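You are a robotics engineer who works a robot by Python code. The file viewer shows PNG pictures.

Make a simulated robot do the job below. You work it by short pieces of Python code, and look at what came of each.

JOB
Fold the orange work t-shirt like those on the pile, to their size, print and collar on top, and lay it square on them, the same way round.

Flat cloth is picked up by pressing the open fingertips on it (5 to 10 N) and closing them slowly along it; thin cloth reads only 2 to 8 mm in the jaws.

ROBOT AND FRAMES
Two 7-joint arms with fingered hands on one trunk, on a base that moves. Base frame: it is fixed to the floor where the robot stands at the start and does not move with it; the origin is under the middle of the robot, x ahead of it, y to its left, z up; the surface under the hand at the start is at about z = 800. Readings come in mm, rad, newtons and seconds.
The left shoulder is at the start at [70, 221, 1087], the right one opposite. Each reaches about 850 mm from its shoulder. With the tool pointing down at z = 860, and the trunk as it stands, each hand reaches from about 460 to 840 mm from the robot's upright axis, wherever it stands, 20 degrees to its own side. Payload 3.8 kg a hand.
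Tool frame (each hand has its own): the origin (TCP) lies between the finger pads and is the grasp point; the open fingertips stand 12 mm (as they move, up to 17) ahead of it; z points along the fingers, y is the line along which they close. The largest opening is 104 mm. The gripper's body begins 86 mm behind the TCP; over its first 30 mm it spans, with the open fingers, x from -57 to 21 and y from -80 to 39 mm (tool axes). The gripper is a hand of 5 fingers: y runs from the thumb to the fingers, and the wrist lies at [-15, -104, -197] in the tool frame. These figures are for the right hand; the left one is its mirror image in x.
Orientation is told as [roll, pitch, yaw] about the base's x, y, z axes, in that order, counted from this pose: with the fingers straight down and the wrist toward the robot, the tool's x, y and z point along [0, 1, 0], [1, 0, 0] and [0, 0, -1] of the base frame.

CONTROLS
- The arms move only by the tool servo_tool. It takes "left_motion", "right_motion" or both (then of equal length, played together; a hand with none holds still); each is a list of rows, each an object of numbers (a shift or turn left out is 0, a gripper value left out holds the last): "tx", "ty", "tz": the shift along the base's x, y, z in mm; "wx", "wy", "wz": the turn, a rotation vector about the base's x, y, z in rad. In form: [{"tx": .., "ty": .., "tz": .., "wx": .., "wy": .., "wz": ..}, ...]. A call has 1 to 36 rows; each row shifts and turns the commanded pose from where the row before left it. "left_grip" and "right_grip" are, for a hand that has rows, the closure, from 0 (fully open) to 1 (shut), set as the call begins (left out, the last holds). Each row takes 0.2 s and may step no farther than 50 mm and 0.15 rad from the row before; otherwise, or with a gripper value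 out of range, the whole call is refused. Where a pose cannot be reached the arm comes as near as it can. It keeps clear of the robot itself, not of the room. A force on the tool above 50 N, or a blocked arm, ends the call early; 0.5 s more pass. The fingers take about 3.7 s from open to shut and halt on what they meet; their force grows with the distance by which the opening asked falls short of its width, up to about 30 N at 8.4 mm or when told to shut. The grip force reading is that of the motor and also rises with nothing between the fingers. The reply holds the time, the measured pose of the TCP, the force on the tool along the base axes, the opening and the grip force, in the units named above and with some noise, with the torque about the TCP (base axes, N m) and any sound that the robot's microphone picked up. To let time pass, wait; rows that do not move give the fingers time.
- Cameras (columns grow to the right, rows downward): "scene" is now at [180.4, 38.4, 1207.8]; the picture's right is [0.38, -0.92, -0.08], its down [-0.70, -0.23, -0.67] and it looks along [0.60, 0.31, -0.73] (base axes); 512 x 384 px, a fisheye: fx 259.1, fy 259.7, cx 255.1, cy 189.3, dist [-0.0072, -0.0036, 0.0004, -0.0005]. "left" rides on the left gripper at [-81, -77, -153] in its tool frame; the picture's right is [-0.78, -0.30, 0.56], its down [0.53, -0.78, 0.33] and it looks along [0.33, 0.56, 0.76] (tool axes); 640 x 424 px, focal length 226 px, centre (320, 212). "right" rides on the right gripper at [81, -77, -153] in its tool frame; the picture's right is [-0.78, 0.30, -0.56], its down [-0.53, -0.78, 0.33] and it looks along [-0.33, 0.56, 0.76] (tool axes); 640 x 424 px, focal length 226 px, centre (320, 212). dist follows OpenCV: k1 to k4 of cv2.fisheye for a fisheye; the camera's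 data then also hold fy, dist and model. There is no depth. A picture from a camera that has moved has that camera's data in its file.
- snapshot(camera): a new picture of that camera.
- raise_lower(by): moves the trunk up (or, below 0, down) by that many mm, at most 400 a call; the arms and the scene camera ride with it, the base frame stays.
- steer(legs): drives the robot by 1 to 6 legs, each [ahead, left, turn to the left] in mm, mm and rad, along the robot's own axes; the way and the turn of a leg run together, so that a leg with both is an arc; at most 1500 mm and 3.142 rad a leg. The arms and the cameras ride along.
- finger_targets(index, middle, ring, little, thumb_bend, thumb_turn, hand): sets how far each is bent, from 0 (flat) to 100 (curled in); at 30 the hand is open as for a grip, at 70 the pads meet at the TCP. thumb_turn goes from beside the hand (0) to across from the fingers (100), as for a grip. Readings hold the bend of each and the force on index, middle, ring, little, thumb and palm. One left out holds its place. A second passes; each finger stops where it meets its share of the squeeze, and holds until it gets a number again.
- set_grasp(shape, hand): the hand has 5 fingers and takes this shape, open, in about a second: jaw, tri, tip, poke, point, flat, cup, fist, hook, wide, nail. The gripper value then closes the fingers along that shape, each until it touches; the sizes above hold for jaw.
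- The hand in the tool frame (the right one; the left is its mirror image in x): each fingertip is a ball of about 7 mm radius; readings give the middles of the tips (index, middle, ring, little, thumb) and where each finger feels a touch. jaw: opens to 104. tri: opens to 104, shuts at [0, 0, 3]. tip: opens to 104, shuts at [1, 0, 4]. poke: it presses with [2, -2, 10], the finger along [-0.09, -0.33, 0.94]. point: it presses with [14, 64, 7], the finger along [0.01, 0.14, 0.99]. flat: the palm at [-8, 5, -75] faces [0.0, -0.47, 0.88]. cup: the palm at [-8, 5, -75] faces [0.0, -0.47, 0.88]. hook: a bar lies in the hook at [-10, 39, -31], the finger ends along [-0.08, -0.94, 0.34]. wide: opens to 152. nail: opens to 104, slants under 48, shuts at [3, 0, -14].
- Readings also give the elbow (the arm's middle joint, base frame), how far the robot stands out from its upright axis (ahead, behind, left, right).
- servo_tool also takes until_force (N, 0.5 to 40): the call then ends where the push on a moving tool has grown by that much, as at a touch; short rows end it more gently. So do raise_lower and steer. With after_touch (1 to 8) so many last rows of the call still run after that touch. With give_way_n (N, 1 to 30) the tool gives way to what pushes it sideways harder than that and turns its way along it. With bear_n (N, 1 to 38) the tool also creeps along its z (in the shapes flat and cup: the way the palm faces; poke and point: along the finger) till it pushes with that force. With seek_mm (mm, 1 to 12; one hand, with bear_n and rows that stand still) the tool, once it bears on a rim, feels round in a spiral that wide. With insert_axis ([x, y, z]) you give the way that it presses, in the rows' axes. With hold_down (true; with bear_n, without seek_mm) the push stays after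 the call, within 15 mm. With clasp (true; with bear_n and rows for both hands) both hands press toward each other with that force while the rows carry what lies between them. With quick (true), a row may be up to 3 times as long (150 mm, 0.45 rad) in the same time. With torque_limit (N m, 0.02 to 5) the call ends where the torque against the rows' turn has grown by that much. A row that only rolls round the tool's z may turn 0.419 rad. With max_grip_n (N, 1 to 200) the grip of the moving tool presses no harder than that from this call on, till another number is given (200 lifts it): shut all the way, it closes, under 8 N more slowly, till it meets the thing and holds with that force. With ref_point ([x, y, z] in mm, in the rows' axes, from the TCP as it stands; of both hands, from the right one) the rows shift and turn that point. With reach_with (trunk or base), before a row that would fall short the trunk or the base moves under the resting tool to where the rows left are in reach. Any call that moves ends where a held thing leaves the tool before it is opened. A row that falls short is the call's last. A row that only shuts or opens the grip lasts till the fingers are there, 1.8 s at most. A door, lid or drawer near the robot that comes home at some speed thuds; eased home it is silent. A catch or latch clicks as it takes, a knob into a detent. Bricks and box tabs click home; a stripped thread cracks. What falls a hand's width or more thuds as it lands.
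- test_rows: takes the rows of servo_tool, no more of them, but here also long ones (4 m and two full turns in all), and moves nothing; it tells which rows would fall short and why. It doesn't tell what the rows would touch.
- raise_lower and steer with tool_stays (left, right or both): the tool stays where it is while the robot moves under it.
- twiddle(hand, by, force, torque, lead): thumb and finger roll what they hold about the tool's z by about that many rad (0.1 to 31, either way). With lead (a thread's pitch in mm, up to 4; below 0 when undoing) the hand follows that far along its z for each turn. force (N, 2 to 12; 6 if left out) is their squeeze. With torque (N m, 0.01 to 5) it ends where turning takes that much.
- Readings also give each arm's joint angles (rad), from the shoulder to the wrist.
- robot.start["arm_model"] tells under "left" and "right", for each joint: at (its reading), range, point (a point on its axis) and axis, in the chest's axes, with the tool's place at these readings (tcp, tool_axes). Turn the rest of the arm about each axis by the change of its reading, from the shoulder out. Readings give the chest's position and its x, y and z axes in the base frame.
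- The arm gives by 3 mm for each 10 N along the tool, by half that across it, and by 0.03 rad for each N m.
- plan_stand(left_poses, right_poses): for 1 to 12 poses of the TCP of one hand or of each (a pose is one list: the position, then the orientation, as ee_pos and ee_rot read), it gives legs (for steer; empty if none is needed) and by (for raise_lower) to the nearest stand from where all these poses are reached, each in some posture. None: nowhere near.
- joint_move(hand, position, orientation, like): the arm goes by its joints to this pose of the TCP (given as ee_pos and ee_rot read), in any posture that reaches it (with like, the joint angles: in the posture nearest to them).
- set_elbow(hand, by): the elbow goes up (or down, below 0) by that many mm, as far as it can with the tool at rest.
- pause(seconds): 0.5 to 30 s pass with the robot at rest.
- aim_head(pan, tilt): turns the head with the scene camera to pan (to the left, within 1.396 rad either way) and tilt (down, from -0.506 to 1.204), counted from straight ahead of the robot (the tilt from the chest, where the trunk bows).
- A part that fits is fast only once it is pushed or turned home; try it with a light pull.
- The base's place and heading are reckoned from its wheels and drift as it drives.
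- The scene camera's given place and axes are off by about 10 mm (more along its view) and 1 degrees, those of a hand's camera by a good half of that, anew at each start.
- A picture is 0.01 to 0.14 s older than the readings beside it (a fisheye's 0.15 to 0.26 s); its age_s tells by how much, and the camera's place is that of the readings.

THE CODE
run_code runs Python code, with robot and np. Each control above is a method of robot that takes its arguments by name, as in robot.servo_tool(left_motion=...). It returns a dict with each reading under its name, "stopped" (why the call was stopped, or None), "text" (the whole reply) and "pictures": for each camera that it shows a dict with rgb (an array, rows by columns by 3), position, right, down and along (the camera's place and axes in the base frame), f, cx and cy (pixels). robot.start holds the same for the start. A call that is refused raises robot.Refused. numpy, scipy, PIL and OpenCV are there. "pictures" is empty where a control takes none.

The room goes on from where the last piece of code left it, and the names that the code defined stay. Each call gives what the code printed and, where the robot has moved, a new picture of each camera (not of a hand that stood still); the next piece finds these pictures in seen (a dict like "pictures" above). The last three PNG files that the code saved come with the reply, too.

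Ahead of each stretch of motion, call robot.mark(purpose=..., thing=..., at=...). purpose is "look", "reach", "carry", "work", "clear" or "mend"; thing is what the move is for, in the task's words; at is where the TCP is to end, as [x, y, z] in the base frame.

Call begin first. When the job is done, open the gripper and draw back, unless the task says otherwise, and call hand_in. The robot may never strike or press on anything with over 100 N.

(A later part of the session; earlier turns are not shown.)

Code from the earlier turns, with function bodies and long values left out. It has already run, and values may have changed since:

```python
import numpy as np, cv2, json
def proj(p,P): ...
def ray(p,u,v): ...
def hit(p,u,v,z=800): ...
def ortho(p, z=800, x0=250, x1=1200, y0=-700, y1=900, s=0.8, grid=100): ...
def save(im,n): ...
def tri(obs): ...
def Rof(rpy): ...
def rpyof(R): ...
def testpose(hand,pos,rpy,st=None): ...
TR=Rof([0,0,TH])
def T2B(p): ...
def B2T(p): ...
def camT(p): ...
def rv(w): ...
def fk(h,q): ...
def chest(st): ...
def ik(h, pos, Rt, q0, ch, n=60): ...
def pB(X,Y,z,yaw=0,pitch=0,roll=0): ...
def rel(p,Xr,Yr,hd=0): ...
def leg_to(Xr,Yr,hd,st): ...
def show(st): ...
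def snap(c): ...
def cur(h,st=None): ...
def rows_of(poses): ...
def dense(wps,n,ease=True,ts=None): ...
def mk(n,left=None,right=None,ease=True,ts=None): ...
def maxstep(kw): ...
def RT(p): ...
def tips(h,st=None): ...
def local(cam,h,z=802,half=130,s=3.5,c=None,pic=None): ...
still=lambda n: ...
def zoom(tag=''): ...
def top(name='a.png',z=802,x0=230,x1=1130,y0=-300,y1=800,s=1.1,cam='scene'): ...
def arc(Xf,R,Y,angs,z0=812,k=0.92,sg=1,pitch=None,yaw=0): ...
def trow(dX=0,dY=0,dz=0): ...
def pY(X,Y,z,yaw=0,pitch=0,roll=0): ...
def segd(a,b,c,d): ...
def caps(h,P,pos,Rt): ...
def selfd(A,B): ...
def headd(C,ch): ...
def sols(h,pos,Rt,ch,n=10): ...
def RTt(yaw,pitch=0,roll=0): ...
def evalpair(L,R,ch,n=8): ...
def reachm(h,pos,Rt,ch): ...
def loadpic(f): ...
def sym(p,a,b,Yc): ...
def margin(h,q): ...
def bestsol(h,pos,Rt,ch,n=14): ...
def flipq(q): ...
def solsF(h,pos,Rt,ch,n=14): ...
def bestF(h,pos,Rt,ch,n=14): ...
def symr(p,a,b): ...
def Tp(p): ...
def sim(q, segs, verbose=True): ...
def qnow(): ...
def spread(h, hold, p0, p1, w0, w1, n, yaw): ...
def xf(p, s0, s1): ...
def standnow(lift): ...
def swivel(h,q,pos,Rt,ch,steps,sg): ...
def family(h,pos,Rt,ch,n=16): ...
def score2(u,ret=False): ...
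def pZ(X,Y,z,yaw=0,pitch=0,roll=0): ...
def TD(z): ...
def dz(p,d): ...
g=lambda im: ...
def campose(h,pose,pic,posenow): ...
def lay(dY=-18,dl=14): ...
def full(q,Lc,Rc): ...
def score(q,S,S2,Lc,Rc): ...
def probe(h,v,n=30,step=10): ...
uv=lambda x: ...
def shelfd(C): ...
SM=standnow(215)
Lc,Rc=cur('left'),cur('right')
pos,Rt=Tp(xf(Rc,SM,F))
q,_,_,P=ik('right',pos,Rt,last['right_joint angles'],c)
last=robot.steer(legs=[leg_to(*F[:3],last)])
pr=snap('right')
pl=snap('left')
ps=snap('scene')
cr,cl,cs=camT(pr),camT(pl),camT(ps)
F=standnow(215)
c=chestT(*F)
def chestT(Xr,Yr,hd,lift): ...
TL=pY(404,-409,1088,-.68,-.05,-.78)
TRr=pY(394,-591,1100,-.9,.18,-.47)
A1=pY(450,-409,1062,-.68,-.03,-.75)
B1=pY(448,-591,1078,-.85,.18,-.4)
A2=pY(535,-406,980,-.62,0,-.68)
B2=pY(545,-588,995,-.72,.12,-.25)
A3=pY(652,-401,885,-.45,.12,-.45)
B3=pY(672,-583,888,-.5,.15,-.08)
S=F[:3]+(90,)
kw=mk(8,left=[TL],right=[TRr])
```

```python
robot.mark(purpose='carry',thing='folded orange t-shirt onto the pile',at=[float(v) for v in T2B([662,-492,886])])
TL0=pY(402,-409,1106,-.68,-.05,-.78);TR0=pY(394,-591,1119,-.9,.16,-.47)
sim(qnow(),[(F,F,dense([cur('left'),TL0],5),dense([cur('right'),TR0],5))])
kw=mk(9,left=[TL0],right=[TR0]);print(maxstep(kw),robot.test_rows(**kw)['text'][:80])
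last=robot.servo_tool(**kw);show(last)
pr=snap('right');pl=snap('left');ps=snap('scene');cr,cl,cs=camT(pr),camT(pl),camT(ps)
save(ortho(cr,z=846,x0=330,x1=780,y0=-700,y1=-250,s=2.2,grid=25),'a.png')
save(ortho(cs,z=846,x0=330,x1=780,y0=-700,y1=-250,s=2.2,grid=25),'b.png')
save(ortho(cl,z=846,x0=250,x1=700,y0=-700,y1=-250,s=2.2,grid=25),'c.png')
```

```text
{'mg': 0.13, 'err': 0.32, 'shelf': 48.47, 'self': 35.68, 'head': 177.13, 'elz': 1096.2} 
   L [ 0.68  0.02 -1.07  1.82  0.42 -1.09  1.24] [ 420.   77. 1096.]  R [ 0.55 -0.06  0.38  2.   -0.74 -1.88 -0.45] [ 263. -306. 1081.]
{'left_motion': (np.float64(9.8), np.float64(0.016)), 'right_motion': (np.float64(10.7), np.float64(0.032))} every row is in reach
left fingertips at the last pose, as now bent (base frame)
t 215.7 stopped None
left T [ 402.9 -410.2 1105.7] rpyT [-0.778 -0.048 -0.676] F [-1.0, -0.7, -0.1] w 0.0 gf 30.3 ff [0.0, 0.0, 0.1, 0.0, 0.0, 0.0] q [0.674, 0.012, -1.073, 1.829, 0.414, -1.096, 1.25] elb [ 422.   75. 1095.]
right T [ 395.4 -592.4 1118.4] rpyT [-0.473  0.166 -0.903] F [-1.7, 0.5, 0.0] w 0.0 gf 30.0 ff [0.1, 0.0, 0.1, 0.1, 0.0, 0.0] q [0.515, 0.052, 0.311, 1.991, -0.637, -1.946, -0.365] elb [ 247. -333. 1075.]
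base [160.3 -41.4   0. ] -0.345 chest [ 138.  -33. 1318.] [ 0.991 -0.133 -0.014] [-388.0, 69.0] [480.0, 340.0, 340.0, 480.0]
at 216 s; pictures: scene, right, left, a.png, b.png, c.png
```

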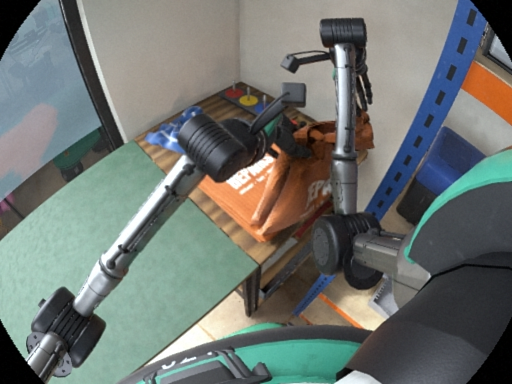

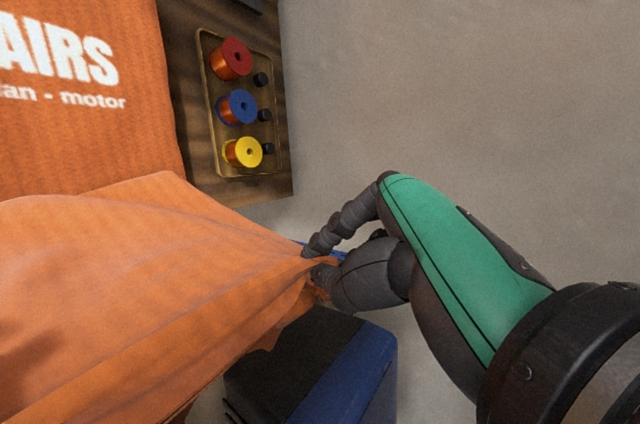

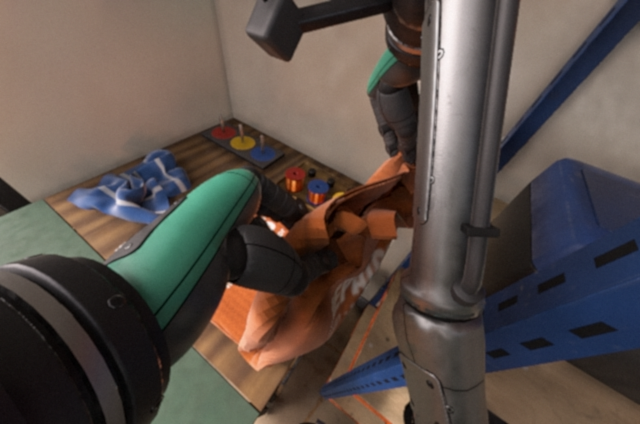

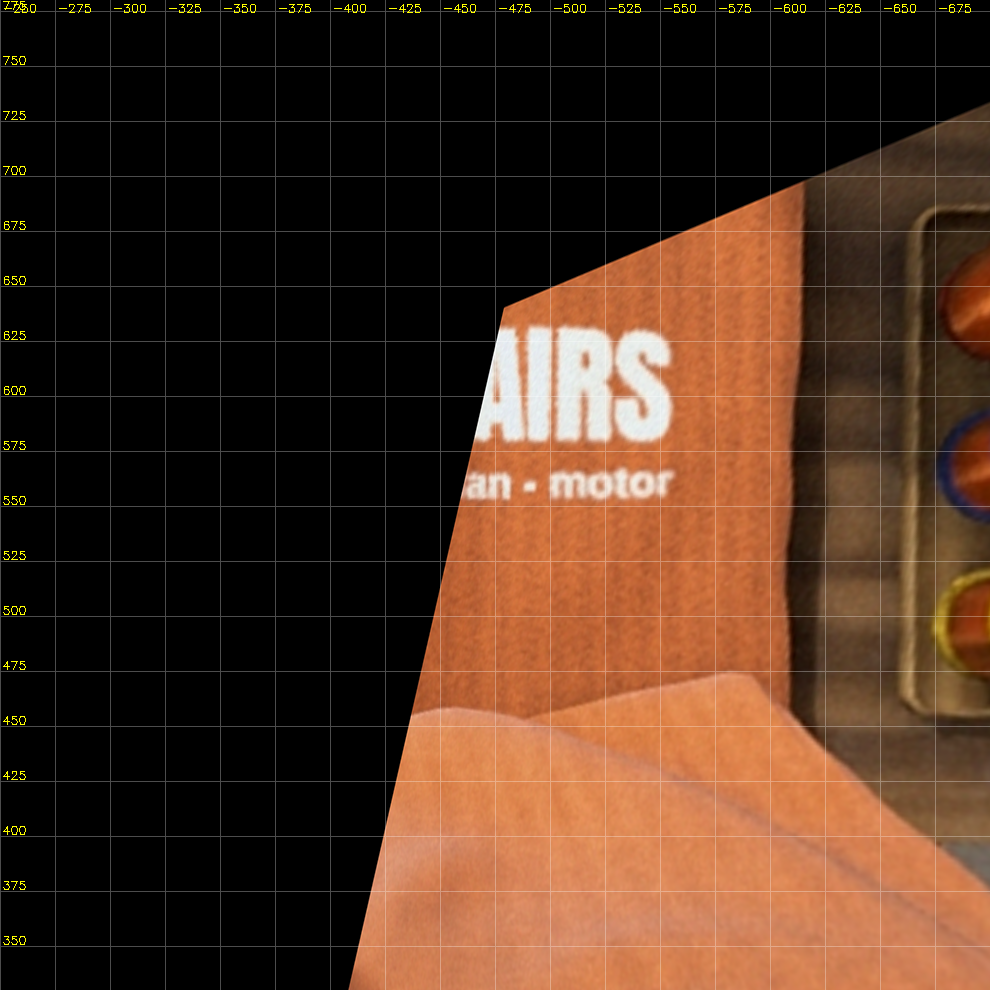

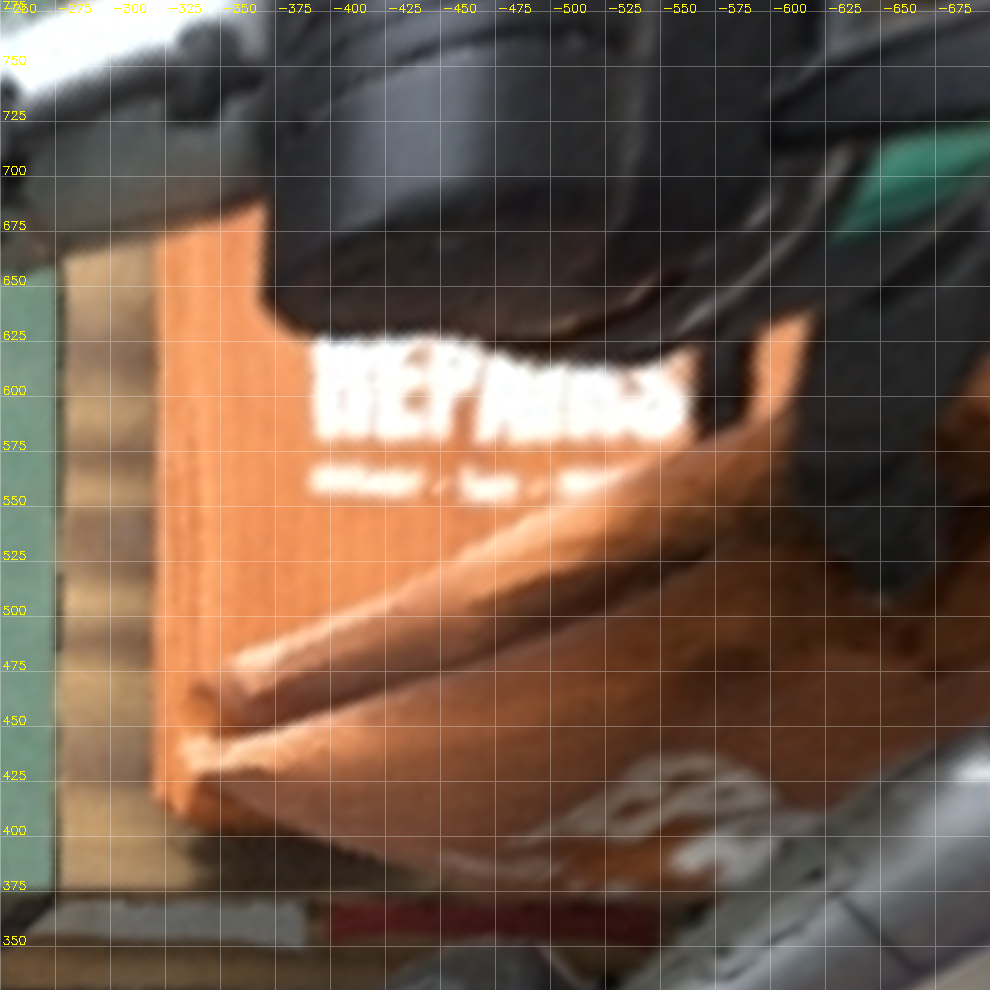

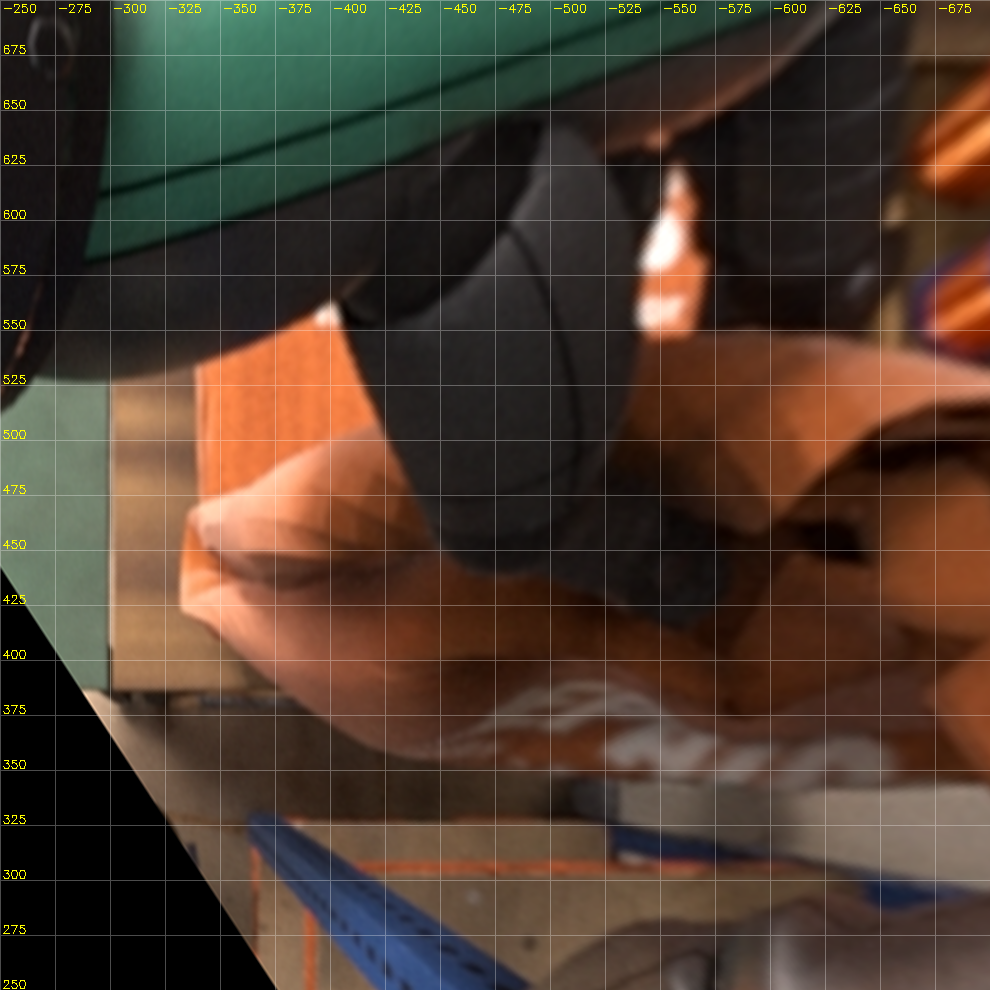

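```python
print('left corner',tri([(cs,252,224),(cl,254,371)]))
print('left corner back',tri([(cs,259,218),(cl,239,348)]))
# pile height from the print's S corner, scene and right cams
save(g(cv2.resize(ps['rgb'][110:260,215:385],None,fx=6,fy=6,interpolation=cv2.INTER_CUBIC)),'a.png')
save(g(cv2.resize(pl['rgb'][200:400,200:440],None,fx=4.5,fy=4.5,interpolation=cv2.INTER_CUBIC)),'b.png')
c=chestT(*F);pos,Rt=Tp(cur('right'));posl,Rl=Tp(cur('left'));ql,_,_,Pl=ik('left',posl,Rl,last['left_joint angles'],c);CL=caps('left',Pl,posl,Rl)
q0,_,_,P0=ik('right',pos,Rt,last['right_joint angles'],c);print(q0.round(2),P0[3].round(),shelfd(caps('right',P0,pos,Rt)))
for sg in (1,-1):
  for q,P,nv,ep in swivel('right',q0,pos,Rt,c,4,sg):
    C=caps('right',P,pos,Rt);print(sg,q.round(2),P[3].round(),round(shelfd(C)),round(selfd(C,CL)))
```

```text
left corner (array([ 426.1, -320.6,  920.1]), [array([5.4, 1. ]), array([-10.3,   0.1])])
left corner back (array([ 444.6, -337.4,  914.5]), [array([-2.4, -1. ]), array([4.5, 1.2])])
[ 0.52  0.05  0.31  1.98 -0.64 -1.94 -0.36] [ 245. -333. 1076.] 29.722343272003272
1 [ 0.55 -0.03  0.36  1.98 -0.72 -1.89 -0.43] [ 259. -314. 1080.] 44 39
1 [ 0.58 -0.11  0.41  1.98 -0.8  -1.84 -0.48] [ 273. -296. 1086.] 57 29
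1 [ 0.62 -0.19  0.46  1.98 -0.87 -1.78 -0.54] [ 287. -278. 1094.] 68 20
1 [ 0.66 -0.26  0.52  1.98 -0.94 -1.72 -0.59] [ 300. -260. 1105.] 77 10
-1 [ 0.5   0.12  0.28  1.98 -0.57 -1.98 -0.31] [ 234. -348. 1075.] 15 56
-1 [ 0.5   0.11  0.28  1.98 -0.57 -1.98 -0.31] [ 235. -347. 1075.] 16 56
-1 [ 0.5   0.11  0.28  1.98 -0.57 -1.98 -0.31] [ 235. -347. 1075.] 16 56
-1 [ 0.5   0.11  0.28  1.98 -0.57 -1.98 -0.31] [ 235. -347. 1075.] 16 56
at 216 s; pictures: a.png, b.png
```

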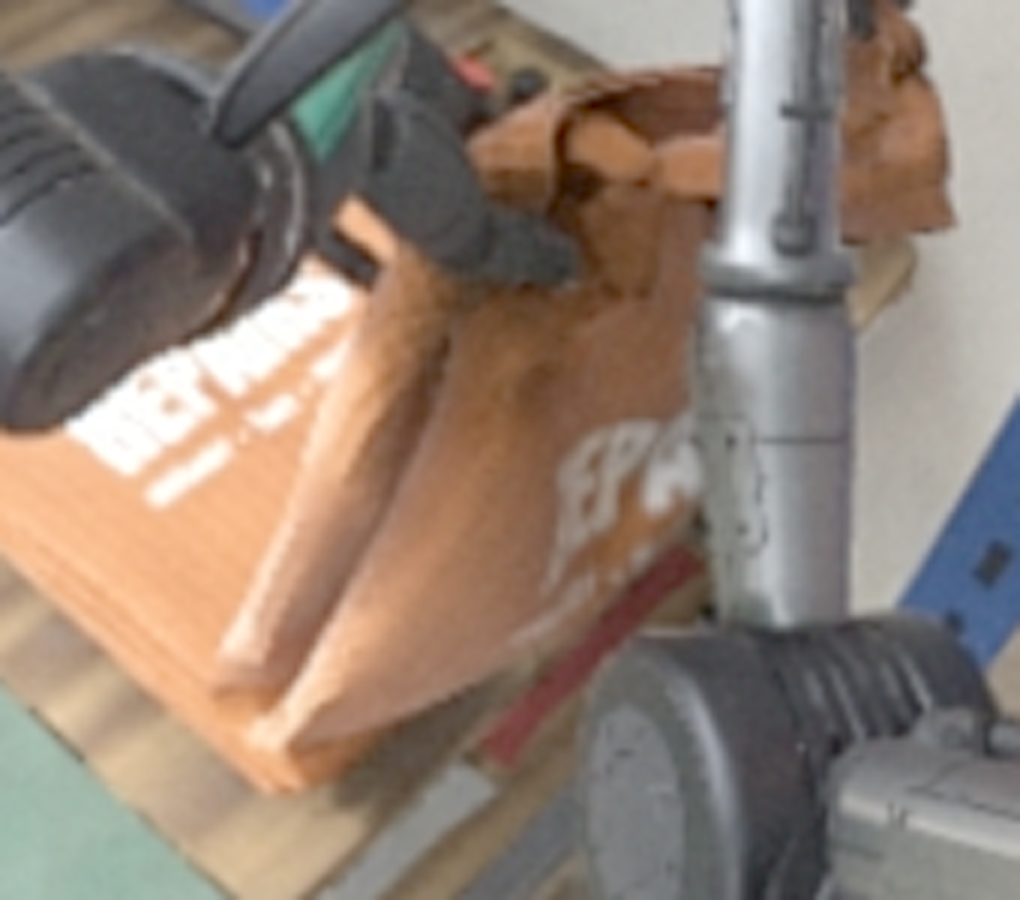

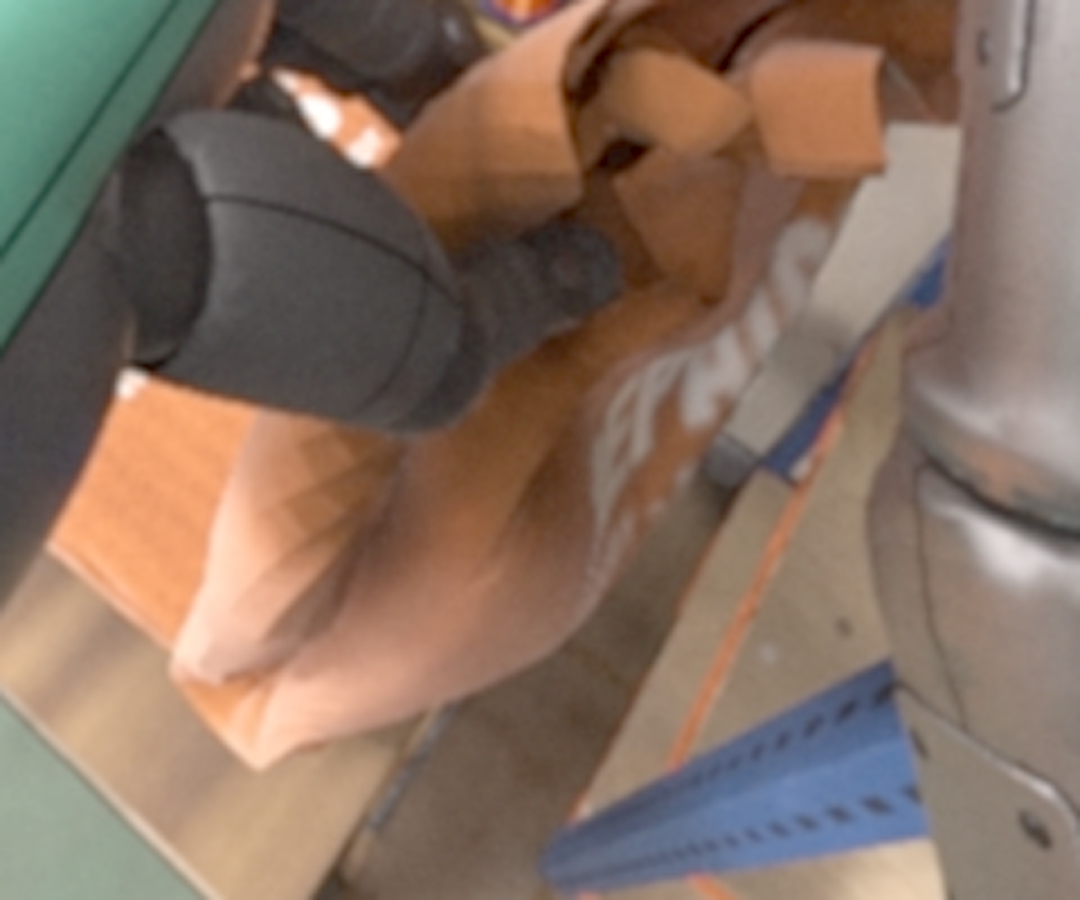

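```python
last=robot.set_elbow(hand='right',by=8);show(last)
TL1=pY(398,-411,1132,-.7,-.08,-.8);TR1=pY(388,-593,1150,-.9,.04,-.47)
sim(qnow(),[(F,F,dense([cur('left'),TL1],5),dense([cur('right'),TR1],5))])
kw=mk(4,left=[TL1],right=[TR1]);print(maxstep(kw),robot.test_rows(**kw)['text'][:80])
```

```text
t 216.6 stopped None
left T [ 403.  -409.7 1105.7] rpyT [-0.778 -0.048 -0.676] F [-0.9, -0.5, -0.5] w 0.0 gf 29.7 ff [0.0, 0.1, 0.0, 0.0, 0.0, 0.0] q [0.674, 0.012, -1.073, 1.827, 0.414, -1.094, 1.248] elb [ 422.   76. 1096.]
right T [ 395.7 -592.1 1118.4] rpyT [-0.471  0.166 -0.902] F [-1.7, 0.9, 0.2] w 0.0 gf 29.5 ff [0.1, 0.0, 0.0, 0.0, 0.0, 0.0] q [0.545, -0.04, 0.363, 1.991, -0.726, -1.89, -0.436] elb [ 262. -312. 1080.]
base [160.3 -41.4   0. ] -0.345 chest [ 138.  -33. 1318.] [ 0.991 -0.133 -0.014] [-388.0, 69.0] [480.0, 340.0, 340.0, 480.0]
{'mg': 0.12, 'err': 0.11, 'shelf': 41.65, 'self': 37.5, 'head': 189.01, 'elz': 1096.12} 
   L [ 0.7   0.   -1.05  1.85  0.45 -1.1   1.23] [ 424.   72. 1101.]  R [ 0.54 -0.03  0.34  2.1  -0.73 -1.86 -0.44] [ 258. -311. 1078.]
{'left_motion': (np.float64(7.8), np.float64(0.014)), 'right_motion': (np.float64(9.5), np.float64(0.037))} every row is in reach
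left fingertips at the last pose, as now bent (base frame)
at 217 s; pictures: scene
```

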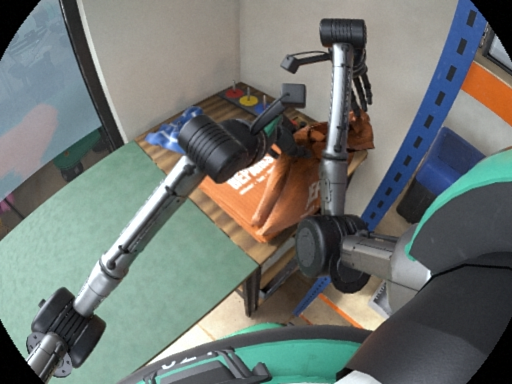

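```python
last=robot.servo_tool(**kw);show(last)
def views(x0=330,x1=780):
    global pr,pl,ps,cr,cl,cs
    pr=snap('right');pl=snap('left');ps=snap('scene');cr,cl,cs=camT(pr),camT(pl),camT(ps)
    ims=[ortho(c_,z=846,x0=x0,x1=x1,y0=-690,y1=-270,s=1.5,grid=25) for c_ in (cs,cl,cr)]
    save(np.hstack(ims),'a.png')
views()
```

```text
t 218.3 stopped None
left T [ 397.5 -411.5 1131.9] rpyT [-0.798 -0.08  -0.702] F [-1.0, -0.8, -0.7] w 0.0 gf 30.1 ff [0.1, 0.0, 0.1, 0.0, 0.0, 0.0] q [0.696, 0.003, -1.056, 1.859, 0.438, -1.105, 1.234] elb [ 426.   71. 1101.]
right T [ 388.  -593.7 1149.7] rpyT [-0.468  0.038 -0.901] F [-1.8, 1.0, 0.2] w 0.0 gf 30.5 ff [0.0, 0.0, 0.0, 0.0, 0.0, 0.0] q [0.513, 0.014, 0.319, 2.108, -0.677, -1.897, -0.401] elb [ 250. -324. 1075.]
base [160.3 -41.4   0. ] -0.345 chest [ 138.  -33. 1318.] [ 0.991 -0.133 -0.014] [-388.0, 69.0] [470.0, 340.0, 340.0, 480.0]
at 219 s; pictures: scene, right, left, a.png
```

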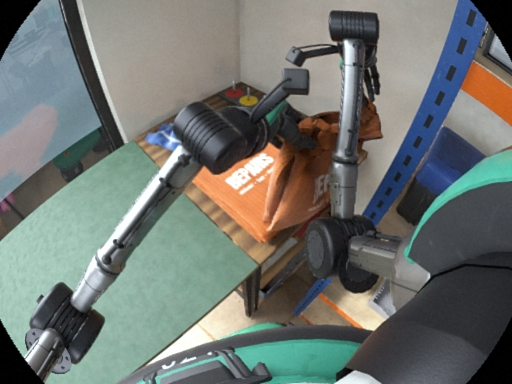

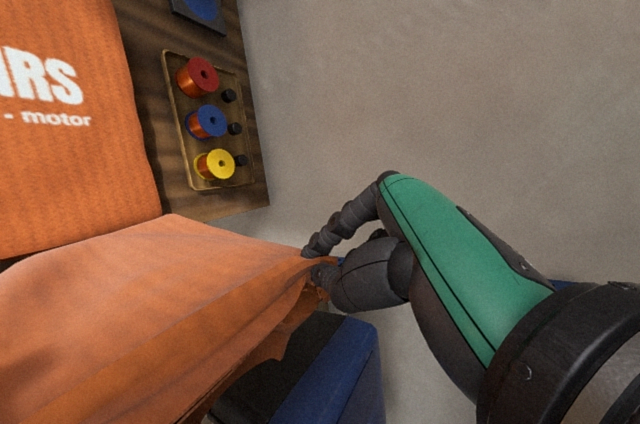

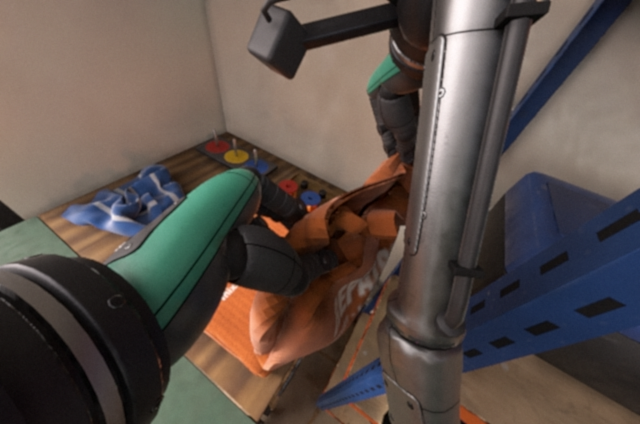

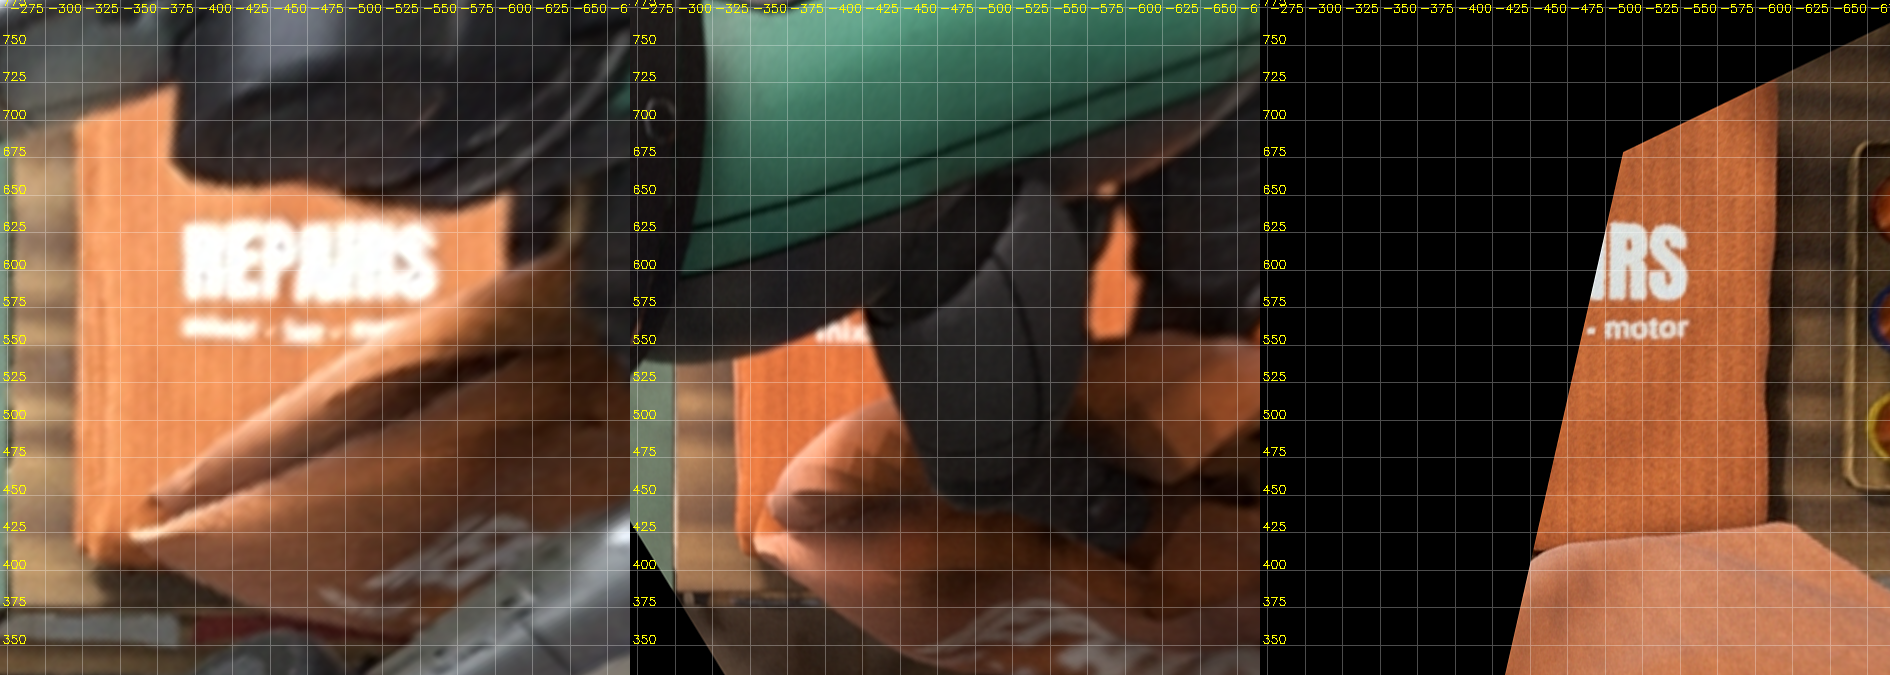

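```python
Lw=[pY(418,-409,1108,-.68,-.05,-.78),pY(465,-408,1082,-.66,-.03,-.74),pY(520,-406,1030,-.62,0,-.7)]
Rw=[pY(420,-592,1128,-.88,.05,-.45),pY(475,-590,1105,-.82,.07,-.38),pY(540,-587,1052,-.74,.08,-.3)]
sim(qnow(),[(F,F,dense([cur('left')]+Lw,9),dense([cur('right')]+Rw,9))])
kw=mk(13,left=Lw,right=Rw,ts=[0,.22,.57,1]);print(maxstep(kw),robot.test_rows(**kw)['text'][:80])
last=robot.servo_tool(**kw);show(last);views()
def rclear():
    c_,Rc_0=chest(last);c=(B2T(c_),TR.T@Rc_0);o={}
    for h in ('left','right'):
        x,R,P,A=fk(h,last[h+'_joint angles']);P=(c[1]@P.T).T+c[0];pos,Rt=Tp(cur(h));o[h]=caps(h,P,pos,Rt)
    print('shelf',round(shelfd(o['right'])),'self',round(selfd(o['left'],o['right'])))
rclear()
```

```text
{'mg': 0.11, 'err': 0.25, 'shelf': 33.42, 'self': 41.59, 'head': 188.96, 'elz': 1099.58} 
   L [ 0.75  0.05 -1.01  1.48  0.59 -0.91  1.03] [ 440.   82. 1111.]  R [ 0.63 -0.07  0.32  1.59 -0.53 -1.57 -0.18] [ 283. -307. 1096.]
{'left_motion': (np.float64(15.1), np.float64(0.014)), 'right_motion': (np.float64(16.7), np.float64(0.025))} every row is in reach
left fingertips at the last pose, as now bent (base frame)
t 223.2 stopped None
left T [ 520.1 -405.8 1029.9] rpyT [-0.702 -0.002 -0.625] F [-1.0, -0.4, -0.1] w 0.0 gf 30.0 ff [0.0, 0.0, 0.0, 0.0, 0.0, 0.1] q [0.74, 0.056, -1.005, 1.489, 0.588, -0.916, 1.025] elb [ 442.   83. 1109.]
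right T [ 539.3 -586.8 1052.1] rpyT [-0.302  0.077 -0.739] F [-1.0, 0.3, -0.4] w 0.0 gf 30.2 ff [0.0, 0.0, 0.0, 0.0, 0.1, 0.0] q [0.567, 0.216, 0.059, 1.607, -0.229, -1.669, 0.068] elb [ 243. -374. 1091.]
base [160.3 -41.4   0. ] -0.345 chest [ 138.  -33. 1318.] [ 0.991 -0.133 -0.014] [-388.0, 69.0] [600.0, 340.0, 340.0, 430.0]
shelf -11 self 72
at 223 s; pictures: scene, right, left, a.png
```

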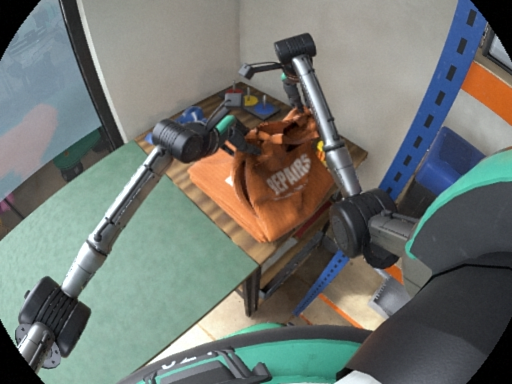

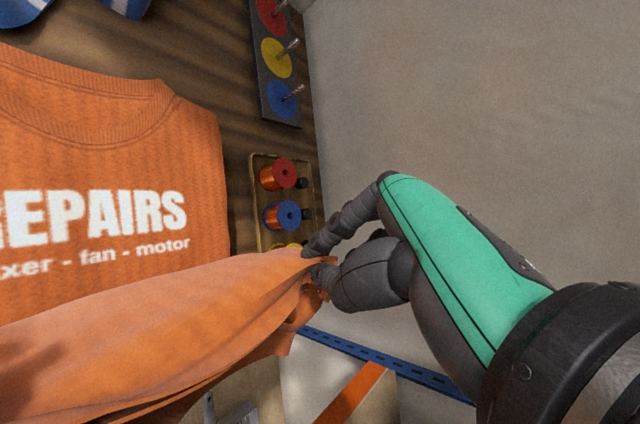

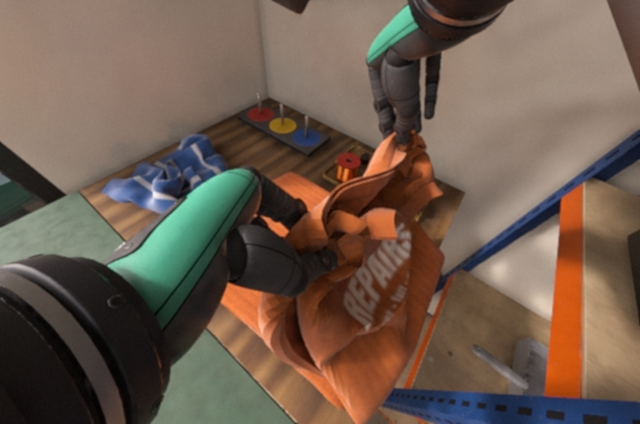

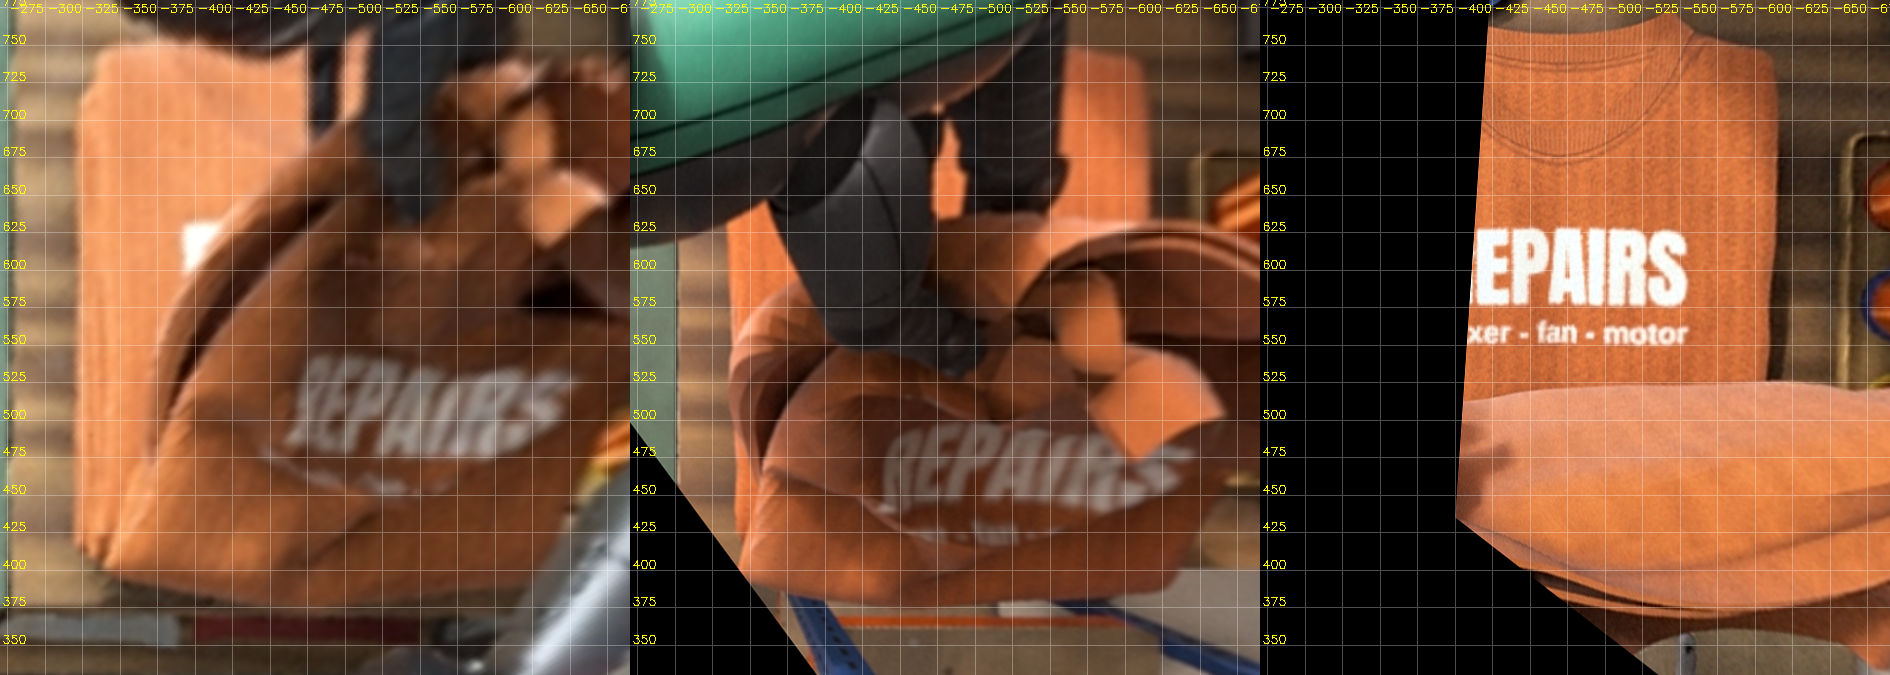

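```python
def chnow():
    c_,R_=chest(last);return (B2T(c_),TR.T@R_)
def swtab(n=6,st=1):
    c=chnow();x,R,P,A=fk('right',last['right_joint angles']);pos=c[1]@x+c[0];Rt=c[1]@R
    x,R,Pl,A=fk('left',last['left_joint angles']);CL=caps('left',(c[1]@Pl.T).T+c[0],*Tp(cur('left')))
    P=(c[1]@P.T).T+c[0];print('now',last['right_joint angles'],P[3].round(1),B2T(last['right_elbow']).round(1))
    for sg,k in ((1,n),(-1,3)):
        for q,P,nv,ep in swivel('right',last['right_joint angles'],pos,Rt,c,k,sg):
            C=caps('right',P,pos,Rt);print(sg,q.round(2),P[3].round(1),round(shelfd(C)),round(selfd(C,CL)))
swtab(7)
print(last['text'][-300:])
save(g(cv2.resize(ps['rgb'][130:300,280:460],None,fx=6,fy=6,interpolation=cv2.INTER_CUBIC)),'a.png')
```

```text
now [0.567, 0.216, 0.059, 1.607, -0.229, -1.669, 0.068] [ 241.9 -374.4 1090.9] [ 243.  -374.1 1091. ]
1 [ 0.57  0.14  0.13  1.61 -0.31 -1.65 -0.  ] [ 252.3 -356.3 1088.8] 7 66
1 [ 0.59  0.06  0.19  1.61 -0.39 -1.63 -0.07] [ 263.  -338.1 1088.9] 25 59
1 [ 0.6  -0.02  0.26  1.61 -0.47 -1.6  -0.13] [ 274.  -320.2 1091.1] 44 51
1 [ 0.63 -0.09  0.33  1.61 -0.55 -1.56 -0.19] [ 285.1 -302.6 1095.6] 63 43
1 [ 0.66 -0.17  0.4   1.61 -0.62 -1.52 -0.25] [ 296.2 -285.8 1102.2] 82 34
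1 [ 0.69 -0.24  0.48  1.61 -0.7  -1.48 -0.31] [ 307.  -269.8 1110.8] 101 25
1 [ 0.73 -0.31  0.56  1.61 -0.77 -1.43 -0.36] [ 317.5 -255.  1121.2] 118 16
-1 [ 0.56  0.29 -0.01  1.61 -0.15 -1.68  0.14] [ 232.  -392.2 1095.1] -29 72
-1 [ 0.57  0.37 -0.08  1.61 -0.06 -1.69  0.21] [ 222.8 -409.5 1101.3] -47 72
-1 [ 0.58  0.45 -0.15  1.61  0.02 -1.69  0.28] [ 214.2 -426.2 1109.3] -63 72
5, -1.92]
trunk travel left (down, up): [-388.0, 69.0]
robot x, y, heading: [165.4, -6.3, -0.13]
stands out: [600.0, 340.0, 340.0, 430.0]
chest position: [141.5, -2.8, 1318.1]
chest axes: [[0.991, -0.1329, -0.0138], [0.1329, 0.9911, 0.0001], [0.0136, -0.0019, 0.9999]]
head pan, tilt: [-0.449, 0.901]
at 223 s; pictures: a.png
```

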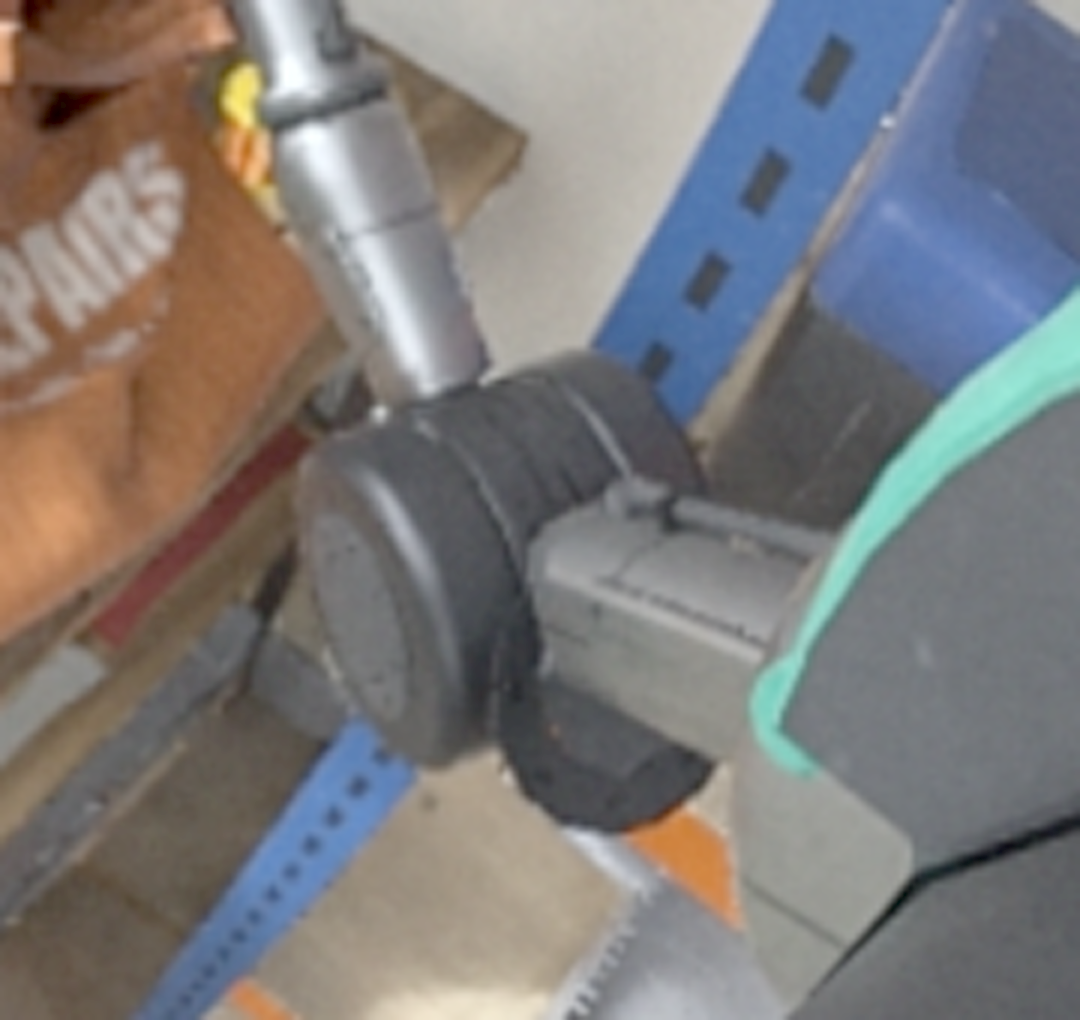

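```python
p=cur('right')
try:
    last=robot.joint_move(hand='right',position=p[:3],orientation=p[3:],like=[0.61,-0.04,0.28,1.607,-0.49,-1.59,-0.145]);show(last);rclear()
except robot.Refused as e: print('refused',e)
```

```text
t 223.7 stopped None
left T [ 520.1 -405.8 1029.8] rpyT [-0.702 -0.002 -0.625] F [-0.9, -0.4, -0.2] w 0.0 gf 30.0 ff [0.0, 0.1, 0.0, 0.0, 0.0, 0.0] q [0.74, 0.056, -1.005, 1.489, 0.586, -0.916, 1.026] elb [ 442.   83. 1109.]
right T [ 539.7 -587.2 1051.5] rpyT [-0.302  0.077 -0.739] F [-1.2, 0.0, -0.3] w 0.0 gf 30.2 ff [0.0, 0.0, 0.0, 0.1, 0.0, 0.0] q [0.567, 0.216, 0.061, 1.606, -0.23, -1.667, 0.068] elb [ 242. -374. 1091.]
base [160.3 -41.4   0. ] -0.345 chest [ 138.  -33. 1318.] [ 0.991 -0.133 -0.014] [-388.0, 69.0] [600.0, 340.0, 340.0, 430.0]
shelf -12 self 73
at 224 s; pictures: scene
```

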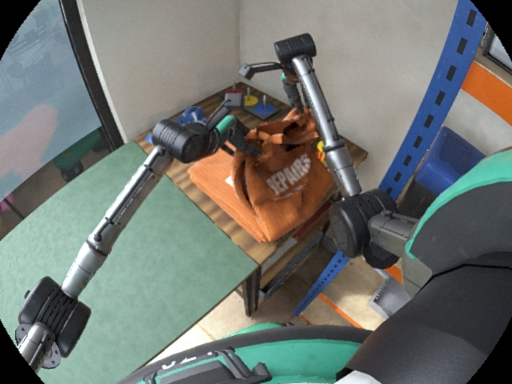

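```python
last=robot.set_elbow(hand='right',by=-15);show(last);rclear();swtab(5)
```

```text
t 224.8 stopped None
left T [ 520.2 -405.7 1030.1] rpyT [-0.702 -0.002 -0.625] F [-0.7, -0.3, -0.1] w 0.0 gf 29.9 ff [0.0, 0.0, 0.0, 0.0, 0.0, 0.0] q [0.74, 0.056, -1.005, 1.489, 0.586, -0.916, 1.026] elb [ 442.   83. 1109.]
right T [ 540.2 -586.8 1052. ] rpyT [-0.3    0.077 -0.737] F [-1.2, 0.1, -0.4] w 0.0 gf 29.3 ff [0.0, 0.0, 0.0, 0.0, 0.0, 0.1] q [0.572, 0.171, 0.098, 1.606, -0.274, -1.656, 0.028] elb [ 248. -364. 1090.]
base [160.3 -41.4   0. ] -0.345 chest [ 138.  -33. 1318.] [ 0.991 -0.133 -0.014] [-388.0, 69.0] [600.0, 340.0, 340.0, 430.0]
shelf -1 self 69
now [0.572, 0.171, 0.098, 1.606, -0.274, -1.656, 0.028] [ 248.4 -364.  1090. ] [ 248.  -364.2 1090. ]
1 [ 0.58  0.09  0.16  1.61 -0.36 -1.63 -0.04] [ 259.  -345.9 1089.1] 17 62
1 [ 0.6   0.01  0.23  1.61 -0.44 -1.61 -0.11] [ 269.9 -327.8 1090.4] 36 54
1 [ 0.62 -0.06  0.3   1.61 -0.51 -1.57 -0.17] [ 281.  -310.1 1094. ] 55 46
1 [ 0.65 -0.14  0.37  1.61 -0.59 -1.54 -0.23] [ 292.1 -292.9 1099.7] 75 38
1 [ 0.68 -0.21  0.45  1.61 -0.66 -1.49 -0.29] [ 303.1 -276.5 1107.4] 93 29
-1 [ 0.57  0.25  0.03  1.61 -0.19 -1.67  0.1 ] [ 238.2 -382.  1092.9] -19 73
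-1 [ 0.57  0.33 -0.04  1.61 -0.11 -1.68  0.17] [ 228.6 -399.7 1098. ] -37 73
-1 [ 0.57  0.4  -0.11  1.61 -0.03 -1.69  0.24] [ 219.6 -416.8 1105. ] -54 73
at 225 s; pictures: scene
```

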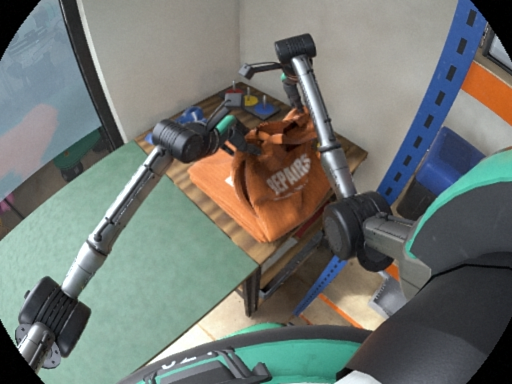

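```python
ps=snap('scene');cs=camT(ps);c=chnow()
x,R,P,A=fk('right',last['right_joint angles']);P=(c[1]@P.T).T+c[0];A=(c[1]@A.T).T
print(P.round(),A[3].round(2),cs['position'].round())
x0,y0,S=290,100,6
im=g(cv2.resize(ps['rgb'][y0:y0+200,x0:x0+180],None,fx=S,fy=S,interpolation=cv2.INTER_CUBIC)).copy()
def pp(X): u=proj(cs,np.array(X,float));return (int((u[0]-x0+.5)*S),int((u[1]-y0+.5)*S))
e1=np.cross(A[3],[0,0,1]);e1/=np.linalg.norm(e1);e2=np.cross(A[3],e1)
for a,col in ((-60,(0,255,0)),(0,(255,255,0)),(60,(255,0,255))):
    pts=[pp(P[3]+a*A[3]+45*(np.cos(t)*e1+np.sin(t)*e2)) for t in np.linspace(0,6.283,30)]
    cv2.polylines(im,[np.array(pts)],False,col,1);cv2.circle(im,pp(P[3]+a*A[3]),4,col,-1)
for X,Y,col in ((254,-440,(255,0,0)),(216,-440,(0,255,255)),(254,-490,(255,255,255))):
    cv2.polylines(im,[np.array([pp([X,Y,z]) for z in range(0,1400,50)])],False,col,1);cv2.circle(im,pp([X,Y,1090]),6,col,-1)
save(im,'a.png')
```

```text
[[ 123. -189. 1318.]
 [ 100. -254. 1318.]
 [ 138. -284. 1245.]
 [ 248. -364. 1090.]
 [ 339. -412. 1126.]
 [ 504. -494. 1253.]
 [ 517. -523. 1209.]] [-0.5  -0.86  0.09] [ 227. -105. 1433.]
at 225 s; pictures: a.png
```

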